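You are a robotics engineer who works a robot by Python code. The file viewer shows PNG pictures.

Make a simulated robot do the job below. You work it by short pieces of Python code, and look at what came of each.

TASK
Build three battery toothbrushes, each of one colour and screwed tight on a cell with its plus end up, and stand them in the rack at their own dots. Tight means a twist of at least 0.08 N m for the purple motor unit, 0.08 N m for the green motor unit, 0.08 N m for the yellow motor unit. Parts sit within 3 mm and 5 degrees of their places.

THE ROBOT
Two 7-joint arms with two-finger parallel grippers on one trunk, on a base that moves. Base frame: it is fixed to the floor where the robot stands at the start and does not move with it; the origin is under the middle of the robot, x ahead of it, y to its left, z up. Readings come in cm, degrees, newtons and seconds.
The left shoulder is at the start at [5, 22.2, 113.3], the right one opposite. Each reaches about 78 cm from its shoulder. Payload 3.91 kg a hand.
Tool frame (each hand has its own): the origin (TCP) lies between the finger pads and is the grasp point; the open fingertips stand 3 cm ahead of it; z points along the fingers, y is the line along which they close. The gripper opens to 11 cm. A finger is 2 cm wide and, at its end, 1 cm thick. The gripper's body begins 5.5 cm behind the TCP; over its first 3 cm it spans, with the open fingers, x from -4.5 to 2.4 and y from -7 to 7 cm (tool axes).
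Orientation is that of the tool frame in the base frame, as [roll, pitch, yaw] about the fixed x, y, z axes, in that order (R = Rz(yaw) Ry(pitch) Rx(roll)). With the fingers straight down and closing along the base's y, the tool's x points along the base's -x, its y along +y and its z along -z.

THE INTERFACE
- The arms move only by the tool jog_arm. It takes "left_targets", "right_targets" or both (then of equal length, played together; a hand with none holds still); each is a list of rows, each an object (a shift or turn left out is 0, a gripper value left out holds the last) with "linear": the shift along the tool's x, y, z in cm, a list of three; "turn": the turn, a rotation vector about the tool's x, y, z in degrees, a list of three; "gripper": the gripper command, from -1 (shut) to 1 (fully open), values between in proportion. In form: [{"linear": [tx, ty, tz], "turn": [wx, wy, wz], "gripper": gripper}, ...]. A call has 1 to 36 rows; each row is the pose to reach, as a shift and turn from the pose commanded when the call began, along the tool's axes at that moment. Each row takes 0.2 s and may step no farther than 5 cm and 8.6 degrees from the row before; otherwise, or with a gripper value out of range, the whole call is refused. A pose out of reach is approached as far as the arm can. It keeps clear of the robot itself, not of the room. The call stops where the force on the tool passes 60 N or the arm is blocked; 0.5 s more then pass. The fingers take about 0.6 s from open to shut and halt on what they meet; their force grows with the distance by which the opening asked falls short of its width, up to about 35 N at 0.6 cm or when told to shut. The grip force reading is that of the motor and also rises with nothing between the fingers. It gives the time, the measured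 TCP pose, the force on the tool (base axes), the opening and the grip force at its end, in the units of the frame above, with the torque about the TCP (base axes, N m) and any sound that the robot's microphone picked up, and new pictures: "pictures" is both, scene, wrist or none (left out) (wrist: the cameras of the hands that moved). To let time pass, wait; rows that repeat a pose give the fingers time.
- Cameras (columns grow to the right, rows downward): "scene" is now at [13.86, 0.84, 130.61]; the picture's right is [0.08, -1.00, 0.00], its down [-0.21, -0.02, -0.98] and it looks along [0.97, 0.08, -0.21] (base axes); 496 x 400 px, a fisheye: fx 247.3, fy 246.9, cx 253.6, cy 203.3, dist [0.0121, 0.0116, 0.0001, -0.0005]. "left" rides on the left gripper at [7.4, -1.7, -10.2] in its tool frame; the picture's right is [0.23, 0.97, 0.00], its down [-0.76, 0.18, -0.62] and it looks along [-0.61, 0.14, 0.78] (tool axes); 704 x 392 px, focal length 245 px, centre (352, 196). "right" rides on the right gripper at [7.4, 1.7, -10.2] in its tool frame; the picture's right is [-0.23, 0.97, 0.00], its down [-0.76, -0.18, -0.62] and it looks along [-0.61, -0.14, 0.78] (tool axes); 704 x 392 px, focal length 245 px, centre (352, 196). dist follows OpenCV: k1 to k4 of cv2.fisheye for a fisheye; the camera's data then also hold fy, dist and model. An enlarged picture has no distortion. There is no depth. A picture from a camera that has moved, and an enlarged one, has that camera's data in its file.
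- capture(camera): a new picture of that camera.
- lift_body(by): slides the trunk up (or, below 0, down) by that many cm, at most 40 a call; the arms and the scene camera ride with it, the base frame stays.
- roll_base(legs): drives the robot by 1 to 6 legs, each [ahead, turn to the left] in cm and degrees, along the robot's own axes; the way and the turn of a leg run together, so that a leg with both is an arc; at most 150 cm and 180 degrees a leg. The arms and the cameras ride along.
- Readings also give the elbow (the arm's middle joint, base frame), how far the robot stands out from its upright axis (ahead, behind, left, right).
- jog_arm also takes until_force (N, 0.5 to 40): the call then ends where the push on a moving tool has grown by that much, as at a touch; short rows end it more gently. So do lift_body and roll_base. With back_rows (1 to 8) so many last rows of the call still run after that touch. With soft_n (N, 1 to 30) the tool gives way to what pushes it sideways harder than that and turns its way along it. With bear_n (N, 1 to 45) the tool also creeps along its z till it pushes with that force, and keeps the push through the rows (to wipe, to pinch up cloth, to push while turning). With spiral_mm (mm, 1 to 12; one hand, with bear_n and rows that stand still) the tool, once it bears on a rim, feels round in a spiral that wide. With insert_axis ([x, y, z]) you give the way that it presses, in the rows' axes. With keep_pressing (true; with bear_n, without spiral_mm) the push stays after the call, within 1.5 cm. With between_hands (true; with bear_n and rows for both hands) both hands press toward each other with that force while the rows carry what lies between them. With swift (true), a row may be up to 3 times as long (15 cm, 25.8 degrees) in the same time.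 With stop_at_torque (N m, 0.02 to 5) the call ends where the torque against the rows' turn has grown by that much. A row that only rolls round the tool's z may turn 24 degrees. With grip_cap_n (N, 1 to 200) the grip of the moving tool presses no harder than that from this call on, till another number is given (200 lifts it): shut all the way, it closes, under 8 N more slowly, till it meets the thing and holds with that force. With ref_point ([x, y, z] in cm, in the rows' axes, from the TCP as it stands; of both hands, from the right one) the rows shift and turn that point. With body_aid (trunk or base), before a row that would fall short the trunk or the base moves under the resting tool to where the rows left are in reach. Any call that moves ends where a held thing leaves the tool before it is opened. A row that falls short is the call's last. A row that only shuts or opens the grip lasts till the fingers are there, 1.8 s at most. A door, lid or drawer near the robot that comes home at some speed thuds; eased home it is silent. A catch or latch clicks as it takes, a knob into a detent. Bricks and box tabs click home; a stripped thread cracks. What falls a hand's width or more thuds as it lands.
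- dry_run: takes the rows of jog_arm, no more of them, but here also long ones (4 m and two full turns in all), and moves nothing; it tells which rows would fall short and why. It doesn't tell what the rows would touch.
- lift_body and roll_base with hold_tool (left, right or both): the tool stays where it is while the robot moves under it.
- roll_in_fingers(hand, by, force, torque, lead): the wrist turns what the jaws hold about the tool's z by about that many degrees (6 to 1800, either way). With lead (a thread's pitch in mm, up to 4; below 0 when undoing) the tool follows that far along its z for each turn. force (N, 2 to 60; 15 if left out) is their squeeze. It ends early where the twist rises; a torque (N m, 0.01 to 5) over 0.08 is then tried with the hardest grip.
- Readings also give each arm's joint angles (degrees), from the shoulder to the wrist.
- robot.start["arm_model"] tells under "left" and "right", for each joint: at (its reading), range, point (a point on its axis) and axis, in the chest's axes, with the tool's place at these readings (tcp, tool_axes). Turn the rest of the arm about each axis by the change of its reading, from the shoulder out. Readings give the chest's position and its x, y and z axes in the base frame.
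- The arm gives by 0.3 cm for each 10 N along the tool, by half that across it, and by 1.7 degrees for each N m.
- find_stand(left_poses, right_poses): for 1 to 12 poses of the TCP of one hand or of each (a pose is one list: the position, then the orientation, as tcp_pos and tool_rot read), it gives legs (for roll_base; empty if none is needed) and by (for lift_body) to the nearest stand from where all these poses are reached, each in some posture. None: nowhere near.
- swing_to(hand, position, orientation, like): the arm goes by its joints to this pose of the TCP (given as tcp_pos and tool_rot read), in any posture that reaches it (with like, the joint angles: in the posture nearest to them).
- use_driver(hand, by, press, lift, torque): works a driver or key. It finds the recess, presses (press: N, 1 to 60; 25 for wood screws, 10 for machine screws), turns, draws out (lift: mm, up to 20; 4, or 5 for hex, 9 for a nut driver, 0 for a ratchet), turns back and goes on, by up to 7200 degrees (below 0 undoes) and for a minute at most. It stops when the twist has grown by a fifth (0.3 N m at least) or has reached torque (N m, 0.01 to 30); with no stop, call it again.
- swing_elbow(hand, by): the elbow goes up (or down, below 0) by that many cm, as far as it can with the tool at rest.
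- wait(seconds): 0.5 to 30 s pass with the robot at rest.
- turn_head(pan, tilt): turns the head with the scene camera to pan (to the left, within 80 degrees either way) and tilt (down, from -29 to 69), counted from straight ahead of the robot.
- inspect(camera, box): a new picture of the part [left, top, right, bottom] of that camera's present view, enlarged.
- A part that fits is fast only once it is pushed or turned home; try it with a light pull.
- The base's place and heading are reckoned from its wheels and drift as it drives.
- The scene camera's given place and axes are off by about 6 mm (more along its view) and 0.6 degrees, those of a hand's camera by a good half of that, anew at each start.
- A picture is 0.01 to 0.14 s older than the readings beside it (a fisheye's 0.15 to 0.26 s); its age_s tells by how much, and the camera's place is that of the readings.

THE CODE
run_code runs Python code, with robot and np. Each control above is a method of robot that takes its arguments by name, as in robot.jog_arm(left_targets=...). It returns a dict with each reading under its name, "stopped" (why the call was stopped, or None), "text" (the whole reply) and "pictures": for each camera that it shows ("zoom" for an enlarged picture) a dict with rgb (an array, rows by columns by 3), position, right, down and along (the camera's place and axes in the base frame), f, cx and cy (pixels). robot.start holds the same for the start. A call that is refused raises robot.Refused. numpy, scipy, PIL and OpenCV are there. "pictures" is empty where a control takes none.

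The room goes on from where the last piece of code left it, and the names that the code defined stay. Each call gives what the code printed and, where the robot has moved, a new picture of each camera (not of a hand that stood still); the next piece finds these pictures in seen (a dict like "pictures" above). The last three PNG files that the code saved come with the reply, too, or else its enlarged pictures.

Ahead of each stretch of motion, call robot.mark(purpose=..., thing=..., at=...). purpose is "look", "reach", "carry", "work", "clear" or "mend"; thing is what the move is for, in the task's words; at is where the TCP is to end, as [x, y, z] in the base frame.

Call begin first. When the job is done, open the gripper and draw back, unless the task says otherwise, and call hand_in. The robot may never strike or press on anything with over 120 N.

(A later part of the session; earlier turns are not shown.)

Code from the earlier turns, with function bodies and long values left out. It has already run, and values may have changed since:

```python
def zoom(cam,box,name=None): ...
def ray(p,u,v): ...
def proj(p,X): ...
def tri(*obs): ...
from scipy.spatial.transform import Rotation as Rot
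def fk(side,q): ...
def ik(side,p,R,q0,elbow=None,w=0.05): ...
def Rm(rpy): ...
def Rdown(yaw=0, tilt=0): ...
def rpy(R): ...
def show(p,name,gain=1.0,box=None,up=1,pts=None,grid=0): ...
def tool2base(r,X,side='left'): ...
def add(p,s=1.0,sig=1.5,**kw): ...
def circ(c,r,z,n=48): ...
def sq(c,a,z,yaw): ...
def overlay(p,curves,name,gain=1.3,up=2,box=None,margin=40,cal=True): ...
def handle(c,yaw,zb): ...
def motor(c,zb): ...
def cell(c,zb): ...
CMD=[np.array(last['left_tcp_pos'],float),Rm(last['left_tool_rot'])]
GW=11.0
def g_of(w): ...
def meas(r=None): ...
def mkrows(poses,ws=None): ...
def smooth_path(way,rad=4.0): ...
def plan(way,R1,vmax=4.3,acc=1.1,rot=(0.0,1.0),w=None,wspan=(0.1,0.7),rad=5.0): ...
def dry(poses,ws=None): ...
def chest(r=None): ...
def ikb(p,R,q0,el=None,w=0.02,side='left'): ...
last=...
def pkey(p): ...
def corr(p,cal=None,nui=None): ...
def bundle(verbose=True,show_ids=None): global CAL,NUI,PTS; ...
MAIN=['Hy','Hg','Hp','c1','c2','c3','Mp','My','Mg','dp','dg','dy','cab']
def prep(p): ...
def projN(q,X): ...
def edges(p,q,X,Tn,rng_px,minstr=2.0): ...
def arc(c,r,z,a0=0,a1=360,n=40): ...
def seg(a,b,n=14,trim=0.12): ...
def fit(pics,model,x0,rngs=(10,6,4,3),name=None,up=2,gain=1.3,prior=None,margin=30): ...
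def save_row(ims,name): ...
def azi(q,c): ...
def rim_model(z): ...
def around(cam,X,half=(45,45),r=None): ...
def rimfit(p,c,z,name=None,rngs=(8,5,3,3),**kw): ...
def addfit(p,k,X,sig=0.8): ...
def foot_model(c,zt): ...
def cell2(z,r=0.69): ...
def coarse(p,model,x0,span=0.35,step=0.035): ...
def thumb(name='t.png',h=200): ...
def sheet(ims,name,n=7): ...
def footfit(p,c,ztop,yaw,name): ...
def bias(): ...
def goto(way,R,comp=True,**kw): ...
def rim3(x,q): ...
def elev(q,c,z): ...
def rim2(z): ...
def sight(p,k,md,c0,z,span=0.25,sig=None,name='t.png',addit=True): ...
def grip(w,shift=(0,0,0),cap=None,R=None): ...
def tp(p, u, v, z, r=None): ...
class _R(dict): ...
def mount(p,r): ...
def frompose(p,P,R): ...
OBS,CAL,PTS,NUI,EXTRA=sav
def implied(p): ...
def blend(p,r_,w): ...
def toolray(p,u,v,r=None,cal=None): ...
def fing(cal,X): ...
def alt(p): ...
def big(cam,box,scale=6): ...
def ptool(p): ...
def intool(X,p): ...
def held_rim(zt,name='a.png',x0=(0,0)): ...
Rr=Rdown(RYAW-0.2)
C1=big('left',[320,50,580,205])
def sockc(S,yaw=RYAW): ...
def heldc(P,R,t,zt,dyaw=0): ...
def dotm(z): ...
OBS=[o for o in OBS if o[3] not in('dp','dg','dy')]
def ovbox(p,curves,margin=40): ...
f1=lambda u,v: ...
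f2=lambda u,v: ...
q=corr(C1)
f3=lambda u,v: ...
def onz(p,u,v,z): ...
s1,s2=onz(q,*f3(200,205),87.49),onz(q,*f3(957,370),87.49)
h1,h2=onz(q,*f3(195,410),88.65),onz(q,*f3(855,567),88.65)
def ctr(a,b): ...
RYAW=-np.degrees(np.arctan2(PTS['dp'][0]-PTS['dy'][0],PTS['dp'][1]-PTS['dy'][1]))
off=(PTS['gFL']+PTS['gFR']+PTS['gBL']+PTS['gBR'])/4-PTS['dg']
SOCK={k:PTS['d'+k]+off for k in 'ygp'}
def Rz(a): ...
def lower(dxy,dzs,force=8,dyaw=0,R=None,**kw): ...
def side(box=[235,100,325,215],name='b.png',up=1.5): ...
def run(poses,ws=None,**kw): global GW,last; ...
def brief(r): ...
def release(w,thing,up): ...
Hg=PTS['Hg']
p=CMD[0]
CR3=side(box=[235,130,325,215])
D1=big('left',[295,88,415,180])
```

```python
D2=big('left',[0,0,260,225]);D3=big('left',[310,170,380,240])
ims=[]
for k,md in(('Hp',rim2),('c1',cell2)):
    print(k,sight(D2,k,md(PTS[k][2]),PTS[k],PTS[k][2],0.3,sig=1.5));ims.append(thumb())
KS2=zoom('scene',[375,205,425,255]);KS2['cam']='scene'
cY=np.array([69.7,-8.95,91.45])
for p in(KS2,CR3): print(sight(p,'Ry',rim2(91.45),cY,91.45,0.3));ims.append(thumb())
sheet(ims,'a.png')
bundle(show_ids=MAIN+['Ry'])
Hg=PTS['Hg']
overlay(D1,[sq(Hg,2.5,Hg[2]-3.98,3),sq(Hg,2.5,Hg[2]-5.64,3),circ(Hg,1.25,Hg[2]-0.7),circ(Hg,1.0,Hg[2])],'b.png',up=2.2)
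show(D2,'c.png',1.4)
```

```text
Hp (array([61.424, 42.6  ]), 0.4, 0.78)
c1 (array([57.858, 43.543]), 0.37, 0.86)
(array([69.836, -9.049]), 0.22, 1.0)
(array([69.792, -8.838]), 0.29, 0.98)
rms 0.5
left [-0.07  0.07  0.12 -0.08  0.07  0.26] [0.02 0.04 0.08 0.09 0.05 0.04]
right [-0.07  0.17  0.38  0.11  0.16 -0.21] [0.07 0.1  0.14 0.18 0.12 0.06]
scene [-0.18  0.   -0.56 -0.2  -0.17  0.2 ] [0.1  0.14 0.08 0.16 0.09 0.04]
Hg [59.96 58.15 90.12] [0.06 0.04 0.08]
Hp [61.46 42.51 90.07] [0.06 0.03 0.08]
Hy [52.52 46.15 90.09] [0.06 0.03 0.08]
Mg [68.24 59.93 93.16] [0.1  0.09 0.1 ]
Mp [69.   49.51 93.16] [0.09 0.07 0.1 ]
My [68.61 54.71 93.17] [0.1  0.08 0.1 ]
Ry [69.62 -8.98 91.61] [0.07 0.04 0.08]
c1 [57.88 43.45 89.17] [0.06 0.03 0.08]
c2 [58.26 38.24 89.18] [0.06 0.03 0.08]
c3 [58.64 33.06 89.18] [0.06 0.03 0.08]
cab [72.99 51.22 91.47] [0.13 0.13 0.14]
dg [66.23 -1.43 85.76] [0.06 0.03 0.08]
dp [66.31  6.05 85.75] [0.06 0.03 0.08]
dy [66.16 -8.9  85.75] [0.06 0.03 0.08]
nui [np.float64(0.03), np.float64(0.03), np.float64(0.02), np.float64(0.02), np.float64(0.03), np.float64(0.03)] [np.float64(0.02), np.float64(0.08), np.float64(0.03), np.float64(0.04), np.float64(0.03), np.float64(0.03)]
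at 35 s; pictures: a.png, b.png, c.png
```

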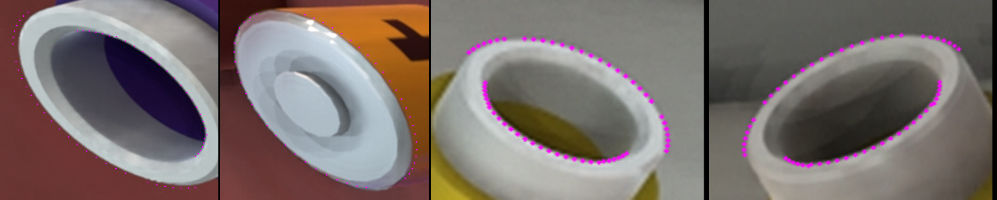

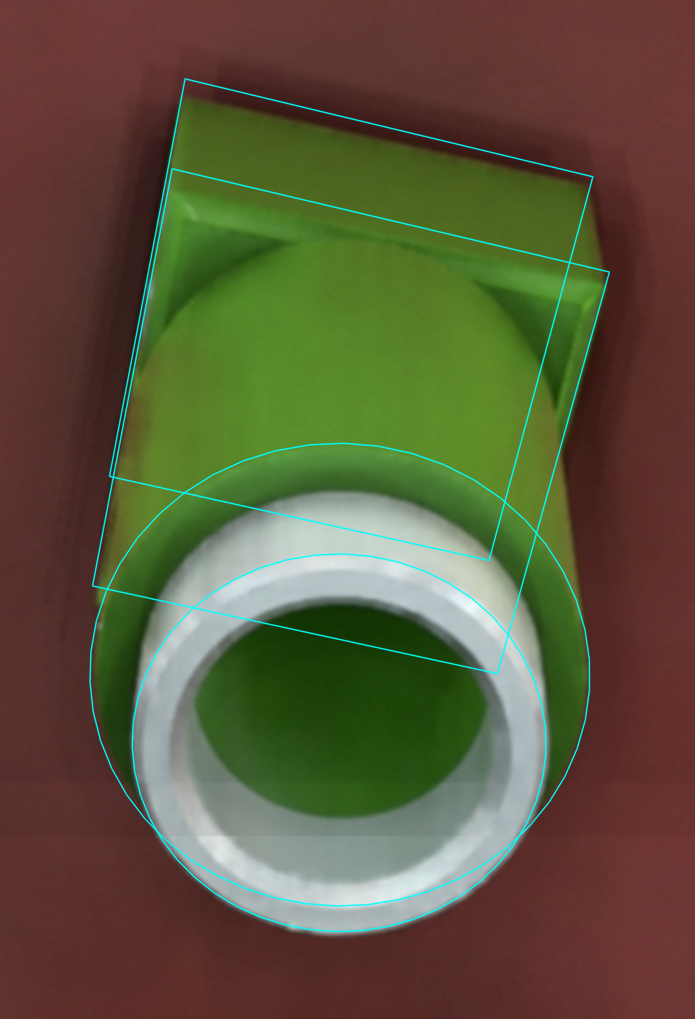

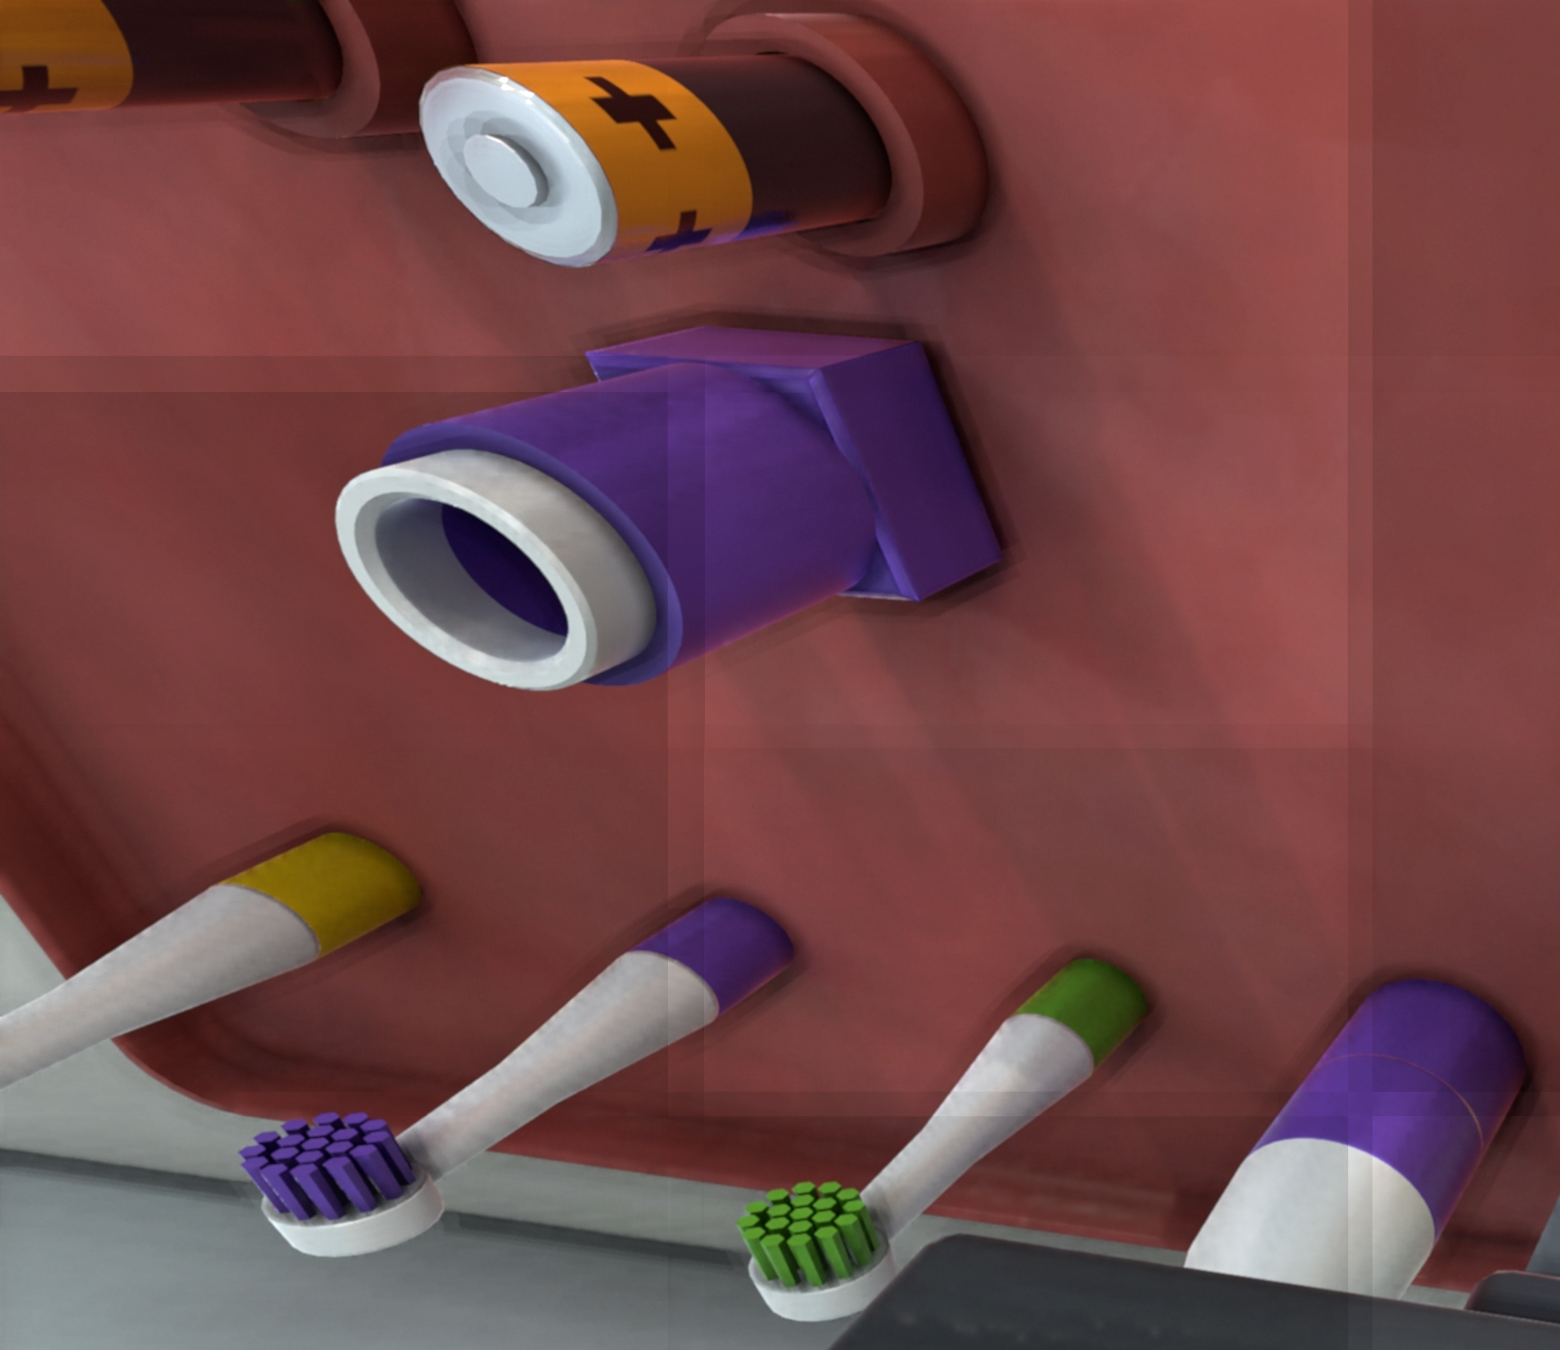

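```python
OBS=[o for o in OBS if not(o[0] is D2 and o[3]=='Hp')]
def bias():
    p,R=meas();return 0.5*(p-CMD[0])
def pick(tg,R,cap,acc=0.8):
    poses,_=plan([np.array(tg,float)-bias()],R,acc=acc)
    ws=[None]*len(poses)+[None,0]
    return run(poses+[poses[-1],poses[-1]],ws,grip_cap_n=cap)
Hg=PTS['Hg']
r=pick([Hg[0]+0.03,Hg[1],Hg[2]-0.1],Rdown(4),25)
B=big('left',[290,110,420,235]);ztG=90.09-implied(B)[0][2];print(ztG)
tG,BG=held_rim(ztG,'a.png')
```

```text
t 37.0 | pos [60.01 58.12 90.03] rot [-179.8, 0.0, -176.2] | d cmd [ 0.04 -0.01 -0.04] [-0.2  -0.01 -0.2 ] | F [0.3, -0.4, -0.6] M [0.0, 0.01, -0.02] | w 2.39 gf 20.1 | q [79.9, 115.7, -93.6, 92.1, 94.1, -77.2, 2.1] el [31.8, 55.18, 115.3]
0.05366130817944281
held rim [-0.017  0.004 -0.054] 0.43 0.88
at 37 s; pictures: scene, left, a.png
```

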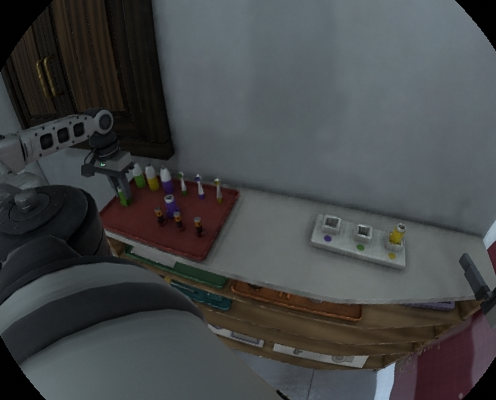

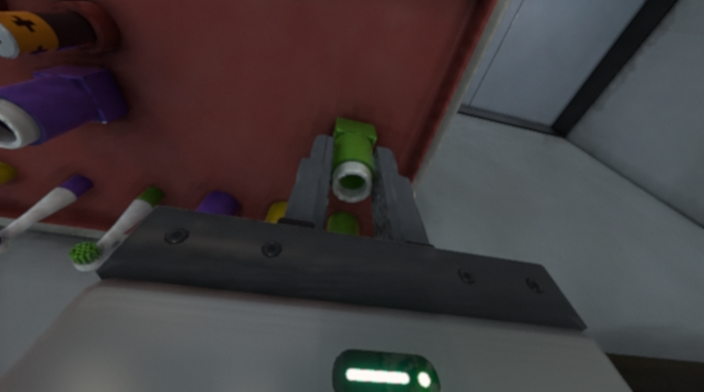

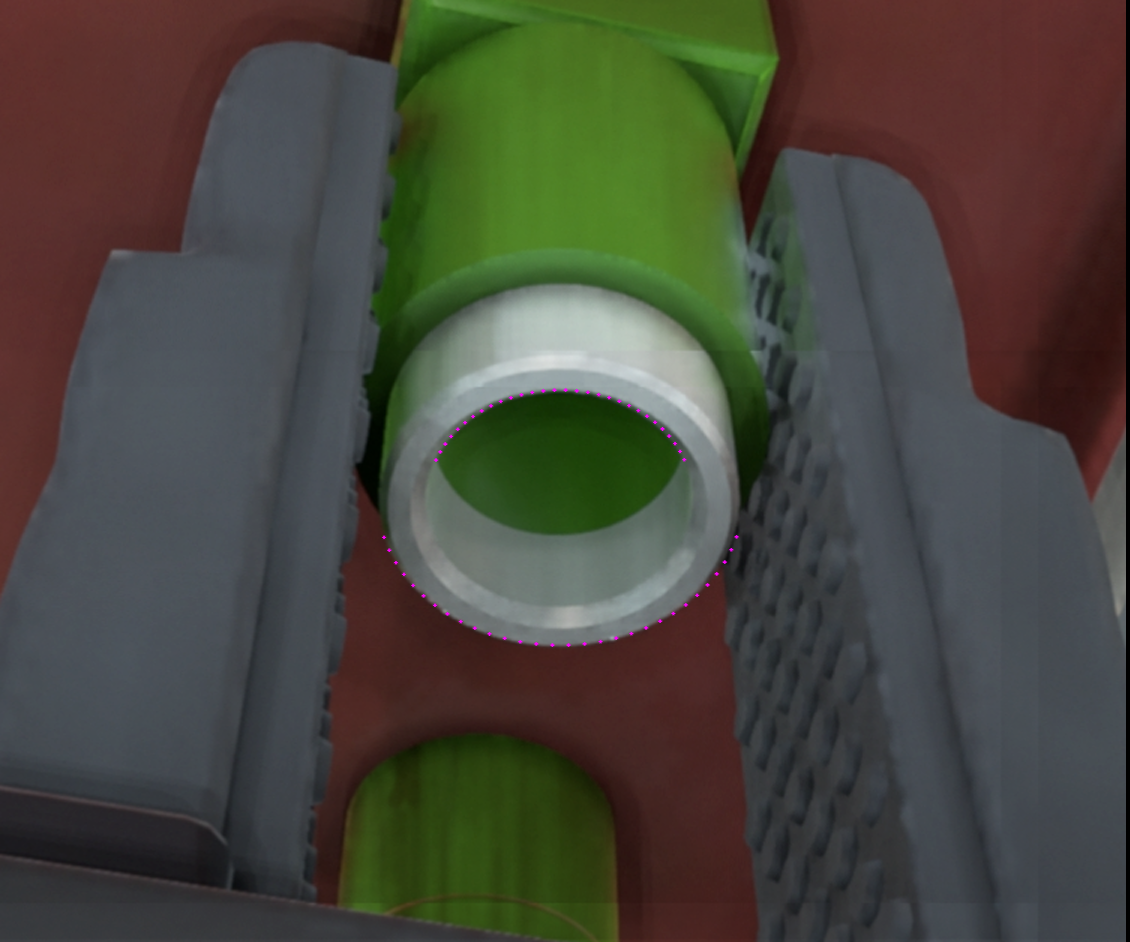

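```python
def socks():
    off=(PTS['gFL']+PTS['gFR']+PTS['gBL']+PTS['gBR'])/4-PTS['dg'];return {k:PTS['d'+k]+off for k in 'ygp'}
SOCK=socks();S=SOCK['g'];Rr=Rdown(-0.4)
tg=S-Rr@np.array([tG[0],tG[1],0]);tg[2]=94.2
robot.mark(purpose='carry',thing='green handle',at=[tg[0],tg[1],91.4])
p=CMD[0]
r=goto([[p[0],p[1],99],[tg[0],tg[1],99],tg],Rr,comp=False,rot=(0.08,0.8))
def footcheck(k,t,zt,box=[320,50,400,140]):
    C=big('left',box);q=corr(C);P,R=implied(C);S=SOCK[k]
    x,a,b=sight(C,'d'+k,dotm(PTS['d'+k][2]),PTS['d'+k],PTS['d'+k][2],0.3,sig=0.6);thumb()
    Sx=S.copy();Sx[:2]+=x-PTS['d'+k][:2]
    h=P+R@np.array([t[0],t[1],5.6-zt])
    print('socket',Sx.round(3),'foot',h.round(3),'shift',(Sx-h).round(3))
    overlay(C,sockc(Sx)+heldc(P,R,t,zt)[:2],'a.png',up=3,gain=1.4)
    return (Sx-h)[:2],C
dxy,C2=footcheck('g',tG,ztG)
```

```text
t 41.6 | pos [69.85 -1.52 94.13] rot [-179.7, -0.1, 179.6] | d cmd [ 0.11 -0.02 -0.07] [-0.3  0.1  0. ] | F [0.4, -0.1, 0.1] M [0.0, -0.02, 0.03] | w 2.39 gf 20.6 | q [83.3, 26.8, -79.2, 81.7, 83.1, -96.4, 76.0] el [61.06, 25.91, 110.24]
socket [69.731 -1.509 87.512] foot [69.825 -1.533 88.605] shift [-0.093  0.024 -1.093]
at 42 s; pictures: scene, left, a.png
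```

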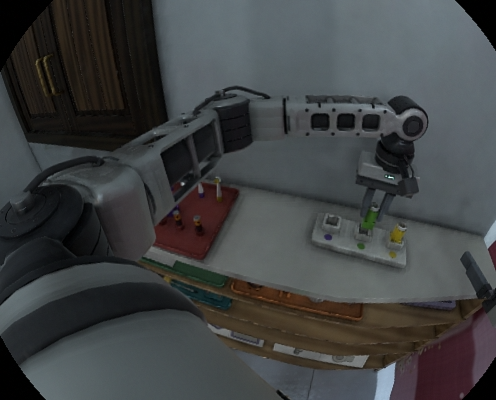

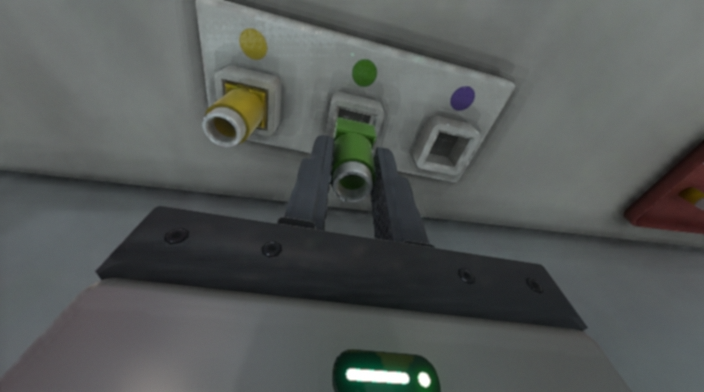

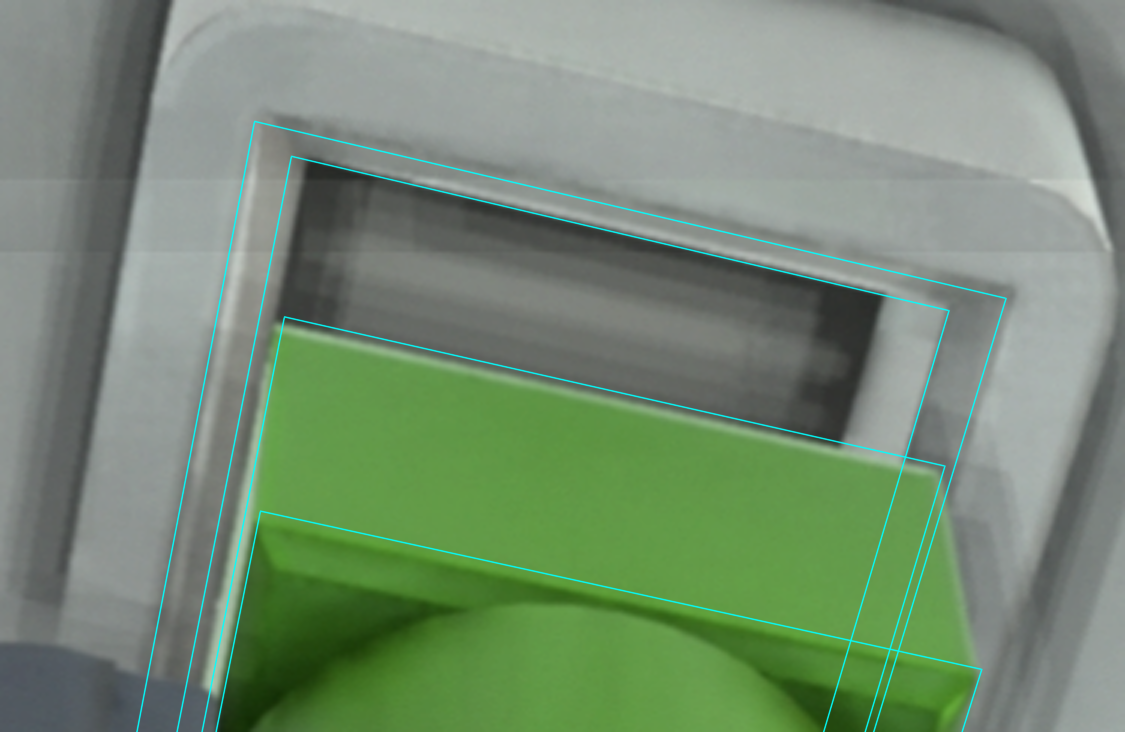

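```python
C2b=big('left',[190,20,490,160]);ims=[]
for k,md in(('Ry',rim2),('dy',dotm),('dp',dotm)):
    print(k,sight(C2b,k,md(PTS[k][2]),PTS[k],PTS[k][2],0.25));ims.append(thumb())
r=lower((-0.09,0.04),[0.3,0.7,1.1,1.5,2.0,2.4,2.7,2.9,3.1,3.25],8)
if r['left_tcp_pos'][2]<91.65:
    release(4.4,'green handle',0)
    Hp=PTS['Hp'];robot.mark(purpose='reach',thing='purple handle',at=[Hp[0],Hp[1],Hp[2]-0.1])
    p=CMD[0]
    r=goto([[p[0],p[1],99.5],[Hp[0],Hp[1],99.5],[Hp[0],Hp[1],Hp[2]+4.2]],Rdown(13),comp=False,rot=(0.1,0.8))
    E1=big('left',[295,88,415,180])
    print(sight(E1,'Hp',rim2(Hp[2]),Hp,Hp[2],0.3));ims.append(thumb())
    KS3=zoom('scene',[345,200,415,260]);KS3['cam']='scene';CR4=big('right',[190,125,325,215])
    cG=np.array([69.7,-1.5,91.6])
    for p in(KS3,CR4): print(sight(p,'Rg',rim2(91.6),cG,91.6,0.3));ims.append(thumb())
    sheet(ims,'a.png');bundle(show_ids=MAIN+['Ry','Rg']);Hp=PTS['Hp']
    overlay(E1,[sq(Hp,2.5,Hp[2]-3.98,13),sq(Hp,2.5,Hp[2]-5.64,13),circ(Hp,1.25,Hp[2]-0.7),circ(Hp,1.0,Hp[2])],'b.png',up=2.2)
    show(CR4,'c.png',1.6)
```

```text
Ry (array([69.55 , -8.837]), 0.68, 0.79)
dy (array([66.133, -8.897]), 0.48, 1.0)
dp (array([66.288,  6.003]), 0.41, 1.0)
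t 44.4 | pos [69.73 -1.48 91.46] rot [-179.7, -0.1, 179.6] | d cmd [ 0.08 -0.02  0.  ] [-0.3  0.1  0. ] | F [0.7, 0.2, 0.6] M [-0.02, -0.02, -0.01] | w 2.39 gf 21.8 | q [80.3, 27.0, -80.1, 82.0, 80.8, -93.9, 76.0] el [61.03, 26.02, 108.86]
   >> stopped in row 10 (left hand): the force on the tool changed by as much as was asked; the commanded pose now lies on the row's line, as far along as the tool got
t 45.0 | pos [69.73 -1.47 91.45] rot [-179.8, -0.1, 179.6] | d cmd [ 0.08 -0.01 -0.01] [-0.2  0.1  0. ] | F [-0.4, 0.2, -0.5] M [-0.02, 0.0, 0.0] | w 4.4 gf 0.0 | q [80.3, 27.0, -80.2, 82.0, 80.8, -93.9, 76.0] el [61.03, 26.02, 108.86]
t 48.8 | pos [61.46 42.55 94.18] rot [179.9, 0.1, -167.0] | d cmd [ 0.    0.04 -0.09] [ 0.12 -0.07  0.  ] | F [0.3, -0.2, -0.5] M [-0.01, 0.03, 0.03] | w 4.4 gf 0.1 | q [76.3, 109.1, -79.4, 116.2, 92.9, -85.8, 42.9] el [35.53, 55.06, 115.25]
(array([61.448, 42.526]), 0.57, 0.98)
(array([69.689, -1.494]), 0.21, 1.0)
(array([69.643, -1.48 ]), 0.48, 0.97)
rms 0.59
left [-0.09  0.08  0.14 -0.05  0.13  0.29] [0.02 0.04 0.07 0.08 0.05 0.04]
right [-0.01  0.22  0.49  0.12  0.05 -0.17] [0.07 0.1  0.13 0.17 0.11 0.06]
scene [-0.08 -0.07 -0.54 -0.3  -0.3   0.27] [0.1  0.14 0.08 0.15 0.09 0.04]
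Hg [59.94 58.15 90.17] [0.06 0.04 0.09]
Hp [61.41 42.5  90.14] [0.06 0.03 0.09]
Hy [52.5  46.14 90.15] [0.05 0.03 0.09]
Mg [68.23 59.95 93.18] [0.1  0.09 0.1 ]
Mp [68.98 49.52 93.18] [0.08 0.07 0.1 ]
My [68.59 54.72 93.18] [0.1  0.08 0.1 ]
Rg [69.67 -1.47 91.54] [0.06 0.03 0.08]
Ry [69.66 -8.92 91.48] [0.06 0.03 0.08]
c1 [57.88 43.48 89.16] [0.05 0.03 0.08]
c2 [58.26 38.26 89.18] [0.06 0.03 0.08]
c3 [58.64 33.08 89.17] [0.05 0.03 0.08]
cab [72.97 51.23 91.49] [0.13 0.13 0.13]
dg [66.24 -1.42 85.7 ] [0.06 0.03 0.08]
dp [66.32  6.07 85.7 ] [0.06 0.03 0.08]
dy [66.16 -8.9  85.69] [0.06 0.03 0.08]
nui [np.float64(0.03), np.float64(0.03), np.float64(0.02), np.float64(0.03), np.float64(0.03), np.float64(0.01), np.float64(0.01), np.float64(0.03)] [np.float64(0.03), np.float64(0.07), np.float64(0.04), np.float64(0.05), np.float64(0.03), np.float64(0.02), np.float64(0.02), np.float64(0.02)]
outlier scene Ry [-2.8  0.5]
at 49 s; pictures: scene, left, a.png, b.png, c.png
```

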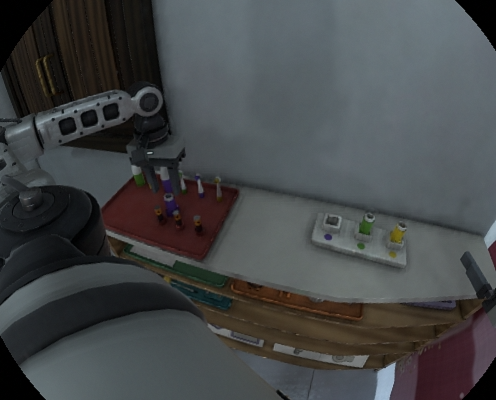

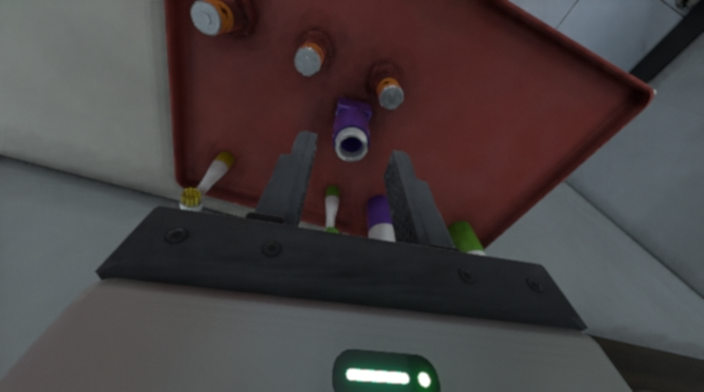

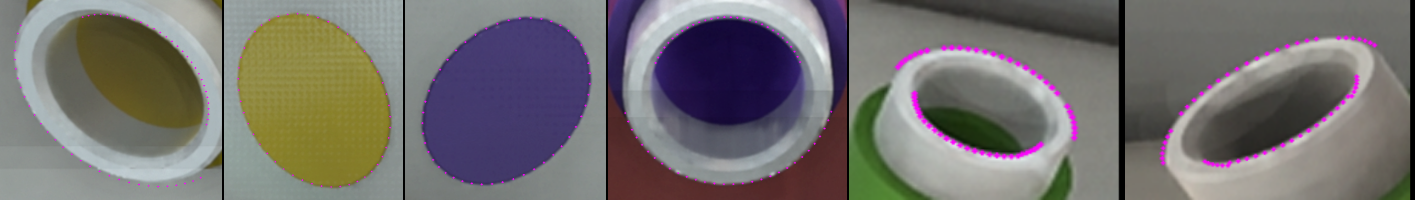

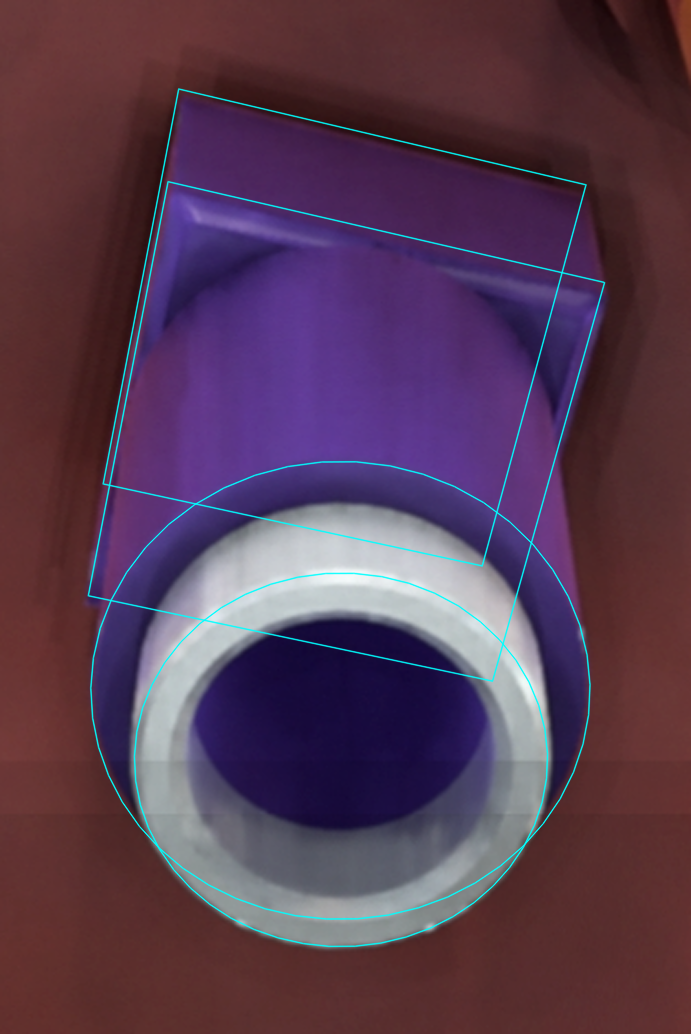

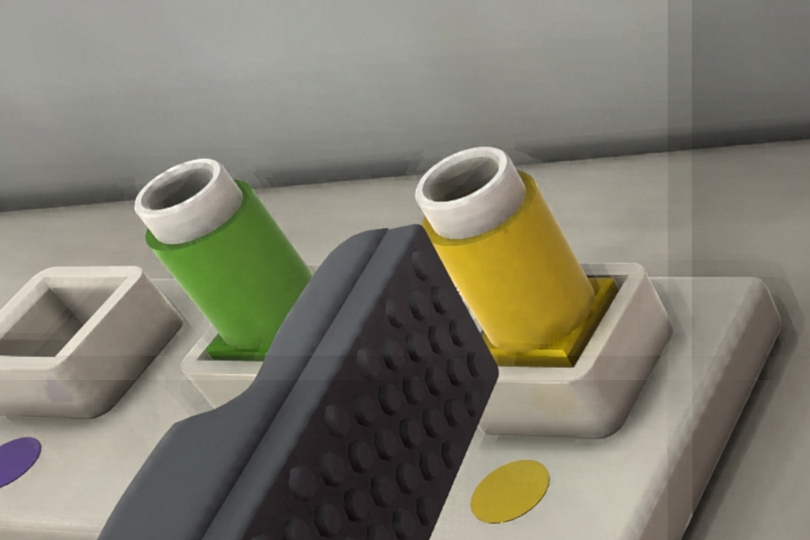

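```python
OBS=[o for o in OBS if not(o[0] is C2b and o[3]=='Ry')]
bundle(show_ids=MAIN+['Ry','Rg'])
for p,k in((E1,'Hp'),(D1,'Hg'),(CR3,'Ry'),(KS3,'Rg')):
    z=PTS[k][2]
    def m(x,q): return rim2(z)(x,q)+[arc(x,1.04,z-x[2],azi(q,x)+125,azi(q,x)+235,24)]
    print(k,fit(p,m,[PTS[k][0],PTS[k][1],0.7],rngs=(5,3,2.5)))
Hp=PTS['Hp']
r=pick([Hp[0]+0.02,Hp[1],90.02],Rdown(13),25)
B=big('left',[290,110,420,235]);ztP=90.09-implied(B)[0][2];print(ztP)
tP,BP=held_rim(ztP,'b.png')
if 2.2<r['left_gripper_width']<2.6 and np.abs(tP[:2]).max()<0.3:
    SOCK=socks();S=SOCK['p'];Rr=Rdown(-0.4)
    tg=S-Rr@np.array([tP[0],tP[1],0]);tg[2]=94.2;tg[0]-=0.05
    robot.mark(purpose='carry',thing='purple handle',at=[tg[0],tg[1],91.4])
    p=CMD[0]
    r=goto([[p[0],p[1],99],[tg[0],tg[1],99],tg],Rr,comp=False,rot=(0.12,0.8))
    dxy,C3=footcheck('p',tP,ztP)
```

```text
rms 0.49
left [-0.08  0.08  0.13 -0.05  0.1   0.28] [0.02 0.04 0.07 0.08 0.05 0.04]
right [-0.03  0.18  0.38  0.08  0.13 -0.18] [0.07 0.1  0.13 0.18 0.11 0.06]
scene [-0.16 -0.01 -0.57 -0.23 -0.21  0.24] [0.1  0.15 0.08 0.16 0.09 0.04]
Hg [59.94 58.15 90.16] [0.06 0.04 0.09]
Hp [61.42 42.5  90.13] [0.06 0.03 0.09]
Hy [52.5  46.14 90.14] [0.05 0.03 0.09]
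Mg [68.24 59.95 93.17] [0.1  0.09 0.1 ]
Mp [69.   49.53 93.17] [0.08 0.07 0.1 ]
My [68.61 54.73 93.17] [0.1  0.08 0.1 ]
Rg [69.65 -1.49 91.58] [0.06 0.03 0.08]
Ry [69.63 -8.98 91.57] [0.06 0.03 0.08]
c1 [57.87 43.47 89.16] [0.05 0.03 0.08]
c2 [58.25 38.26 89.18] [0.06 0.03 0.08]
c3 [58.64 33.07 89.17] [0.05 0.03 0.08]
cab [73.   51.24 91.47] [0.13 0.13 0.13]
dg [66.23 -1.43 85.72] [0.06 0.03 0.08]
dp [66.31  6.05 85.72] [0.06 0.03 0.08]
dy [66.16 -8.91 85.71] [0.06 0.03 0.08]
nui [np.float64(0.02), np.float64(0.03), np.float64(0.02), np.float64(0.03), np.float64(0.03), np.float64(0.01), np.float64(0.02), np.float64(0.02)] [np.float64(0.02), np.float64(0.07), np.float64(0.04), np.float64(0.05), np.float64(0.03), np.float64(0.01), np.float64(0.02), np.float64(0.02)]
Hp (array([61.41267131, 42.49412522,  0.67494072]), 0.49, 0.96)
Hg (array([59.93172837, 58.15412602,  0.58004493]), 0.53, 0.9)
Ry (array([69.62065723, -8.99208962,  0.78919245]), 0.26, 1.0)
Rg (array([69.67571663, -1.49358872,  0.75839032]), 0.25, 1.0)
t 51.0 | pos [61.45 42.58 89.91] rot [179.9, 0.0, -167.0] | d cmd [ 0.01  0.1  -0.16] [0.1  0.02 0.  ] | F [0.1, 0.9, -0.3] M [0.01, 0.0, 0.01] | w 2.41 gf 22.8 | q [72.7, 107.9, -85.2, 115.4, 89.7, -77.2, 43.3] el [36.09, 54.81, 115.27]
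0.19095657793408805
held rim [ 0.049  0.006 -0.191] 0.44 0.93
t 54.4 | pos [69.7   6.   94.14] rot [-179.9, 0.0, 179.7] | d cmd [-0.13  0.02 -0.06] [-0.1  0.   0.1] | F [-0.4, 0.2, -1.1] M [0.02, 0.02, 0.0] | w 2.41 gf 22.7 | q [79.6, 40.3, -75.9, 93.3, 82.6, -97.6, 73.7] el [59.81, 32.92, 109.71]
socket [69.702  5.958 87.468] foot [69.721  6.021 88.737] shift [-0.02  -0.063 -1.269]
at 54 s; pictures: scene, left, b.png, a.png
```

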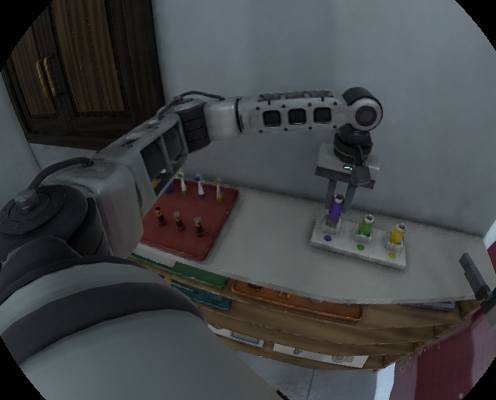

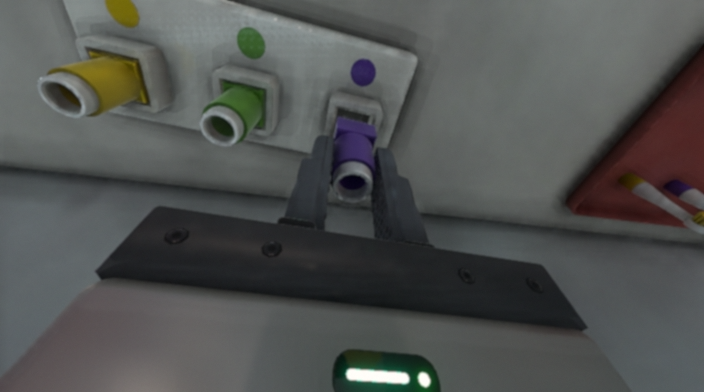

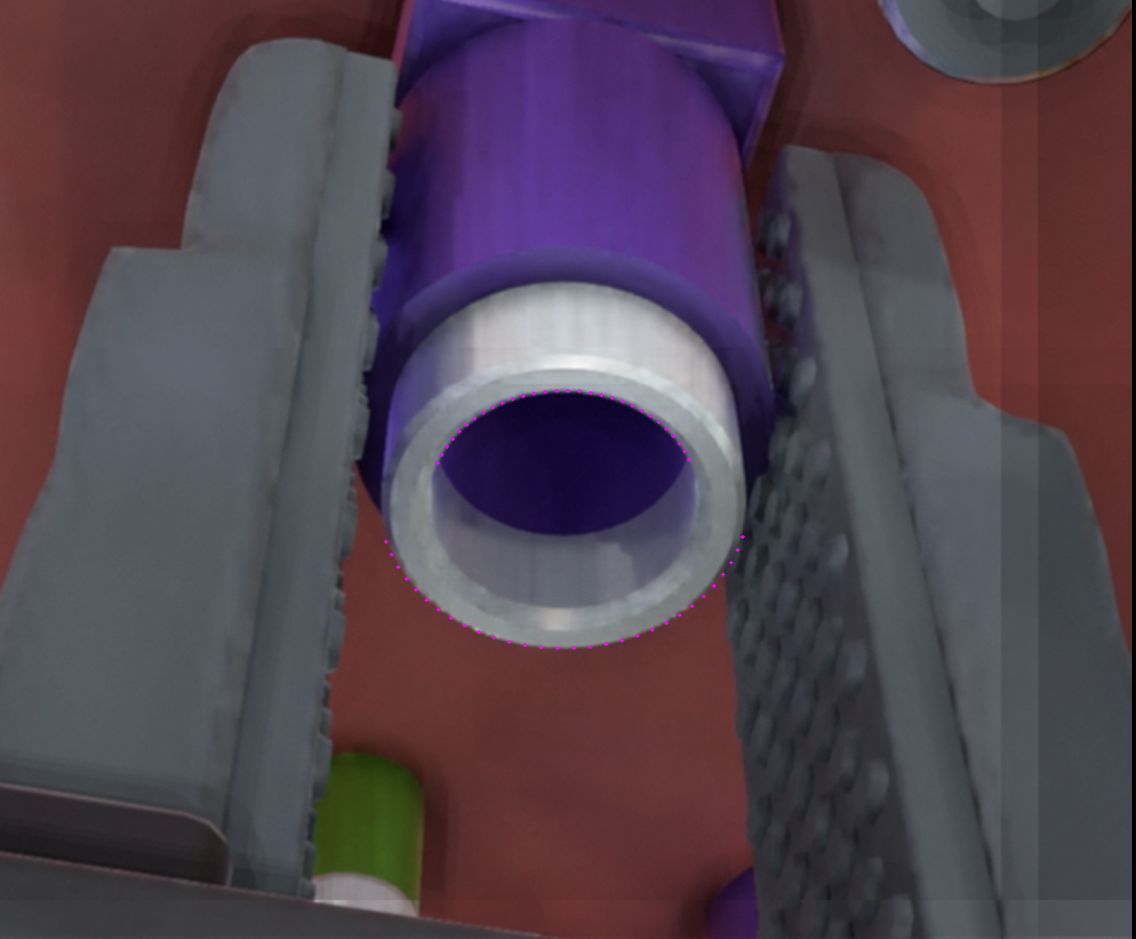

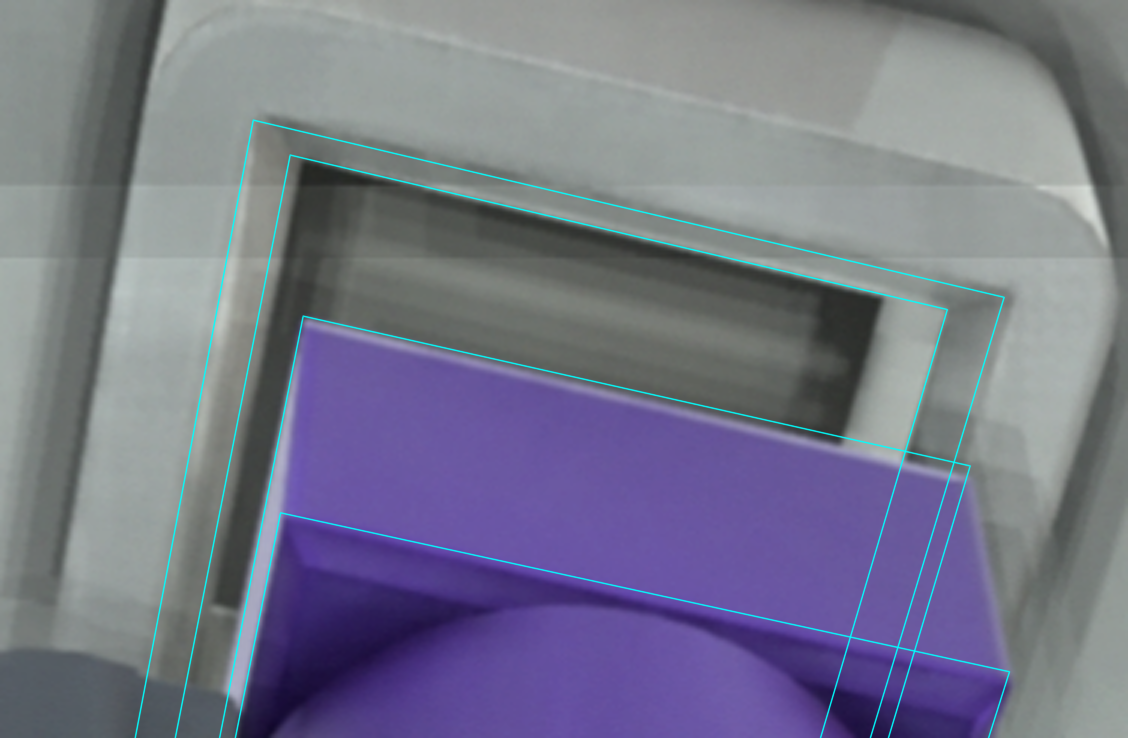

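```python
C3b=big('left',[30,0,280,155]);C3c=big('left',[600,150,704,240])
ims=[]
for k in('dy','dg'):
    print(k,sight(C3b,k,dotm(PTS[k][2]),PTS[k],PTS[k][2],0.25));ims.append(thumb())
def rim4(z):
    return lambda x,q: rim2(z)(x,q)+[arc(x,1.04,z-0.72,azi(q,x)+120,azi(q,x)+240,30)]
for k in('Ry','Rg'):
    print(k,sight(C3b,k,rim4(PTS[k][2]),PTS[k],PTS[k][2],0.15,addit=False));ims.append(thumb(h=200))
sheet(ims,'a.png')
r=lower((-0.08,-0.05),[0.3,0.7,1.1,1.5,2.0,2.4,2.7,2.9,3.1,3.3],8,0.7)
if r['left_tcp_pos'][2]<91.6:
    release(3.8,'purple handle',0)
    c=PTS['c3'];robot.mark(purpose='reach',thing='cell',at=[c[0],c[1],90.85])
    p=CMD[0]
    r=goto([[p[0],p[1],99],[c[0],c[1],99],[c[0],c[1],93.4]],Rdown(0),comp=False,w=3.2,wspan=(0.3,0.7))
    G1=big('left',[310,70,400,175])
    x,a,b=sight(G1,'c3',cell2(c[2]),c,c[2],0.3);print(x,a,b);thumb()
    overlay(G1,[circ(x,0.7,c[2]),circ(x,0.7,c[2]-1.7),circ(x,0.7,c[2]-3.7),circ(x,1.1,c[2]-3.7)],'b.png',up=2.5)
    KS4=zoom('scene',[315,195,415,260]);KS4['cam']='scene';CR5=big('right',[150,125,325,215]);show(CR5,'c.png',1.6)
```

```text
dy (array([66.02 , -8.985]), 0.75, 0.79)
dg (array([66.087, -1.478]), 0.88, 1.0)
Ry (array([69.477, -8.964]), 0.53, 0.85)
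Rg (array([69.491, -1.446]), 0.54, 0.86)
t 57.1 | pos [69.79  5.94 91.45] rot [-180.0, -0.1, -179.8] | d cmd [0.04 0.01 0.  ] [-0.   0.1 -0.1] | F [0.1, 0.2, 0.6] M [0.02, 0.05, 0.0] | w 2.41 gf 22.0 | q [76.5, 40.3, -76.9, 93.2, 80.0, -94.7, 74.0] el [59.82, 32.94, 108.03]
   >> stopped in row 10 (left hand): the force on the tool changed by as much as was asked; the commanded pose now lies on the row's line, as far along as the tool got
t 57.7 | pos [69.79  5.95 91.44] rot [-180.0, -0.1, -179.8] | d cmd [ 0.04  0.02 -0.01] [-0.   0.1 -0.1] | F [-0.5, -0.3, -0.1] M [0.01, 0.0, 0.01] | w 3.82 gf 0.0 | q [76.5, 40.3, -76.9, 93.3, 80.0, -94.7, 74.1] el [59.82, 32.94, 108.03]
t 61.1 | pos [58.53 33.1  93.02] rot [179.9, 0.0, -179.8] | d cmd [-0.11  0.03 -0.38] [0.1 0.  0.2] | F [-0.2, -0.8, -0.2] M [-0.03, -0.02, 0.0] | w 3.22 gf 0.0 | q [71.5, 101.8, -76.5, 130.6, 89.8, -84.1, 51.8] el [39.46, 54.19, 115.18]
[58.609 32.967] 0.26 1.0
at 61 s; pictures: scene, left, a.png, b.png, c.png
```

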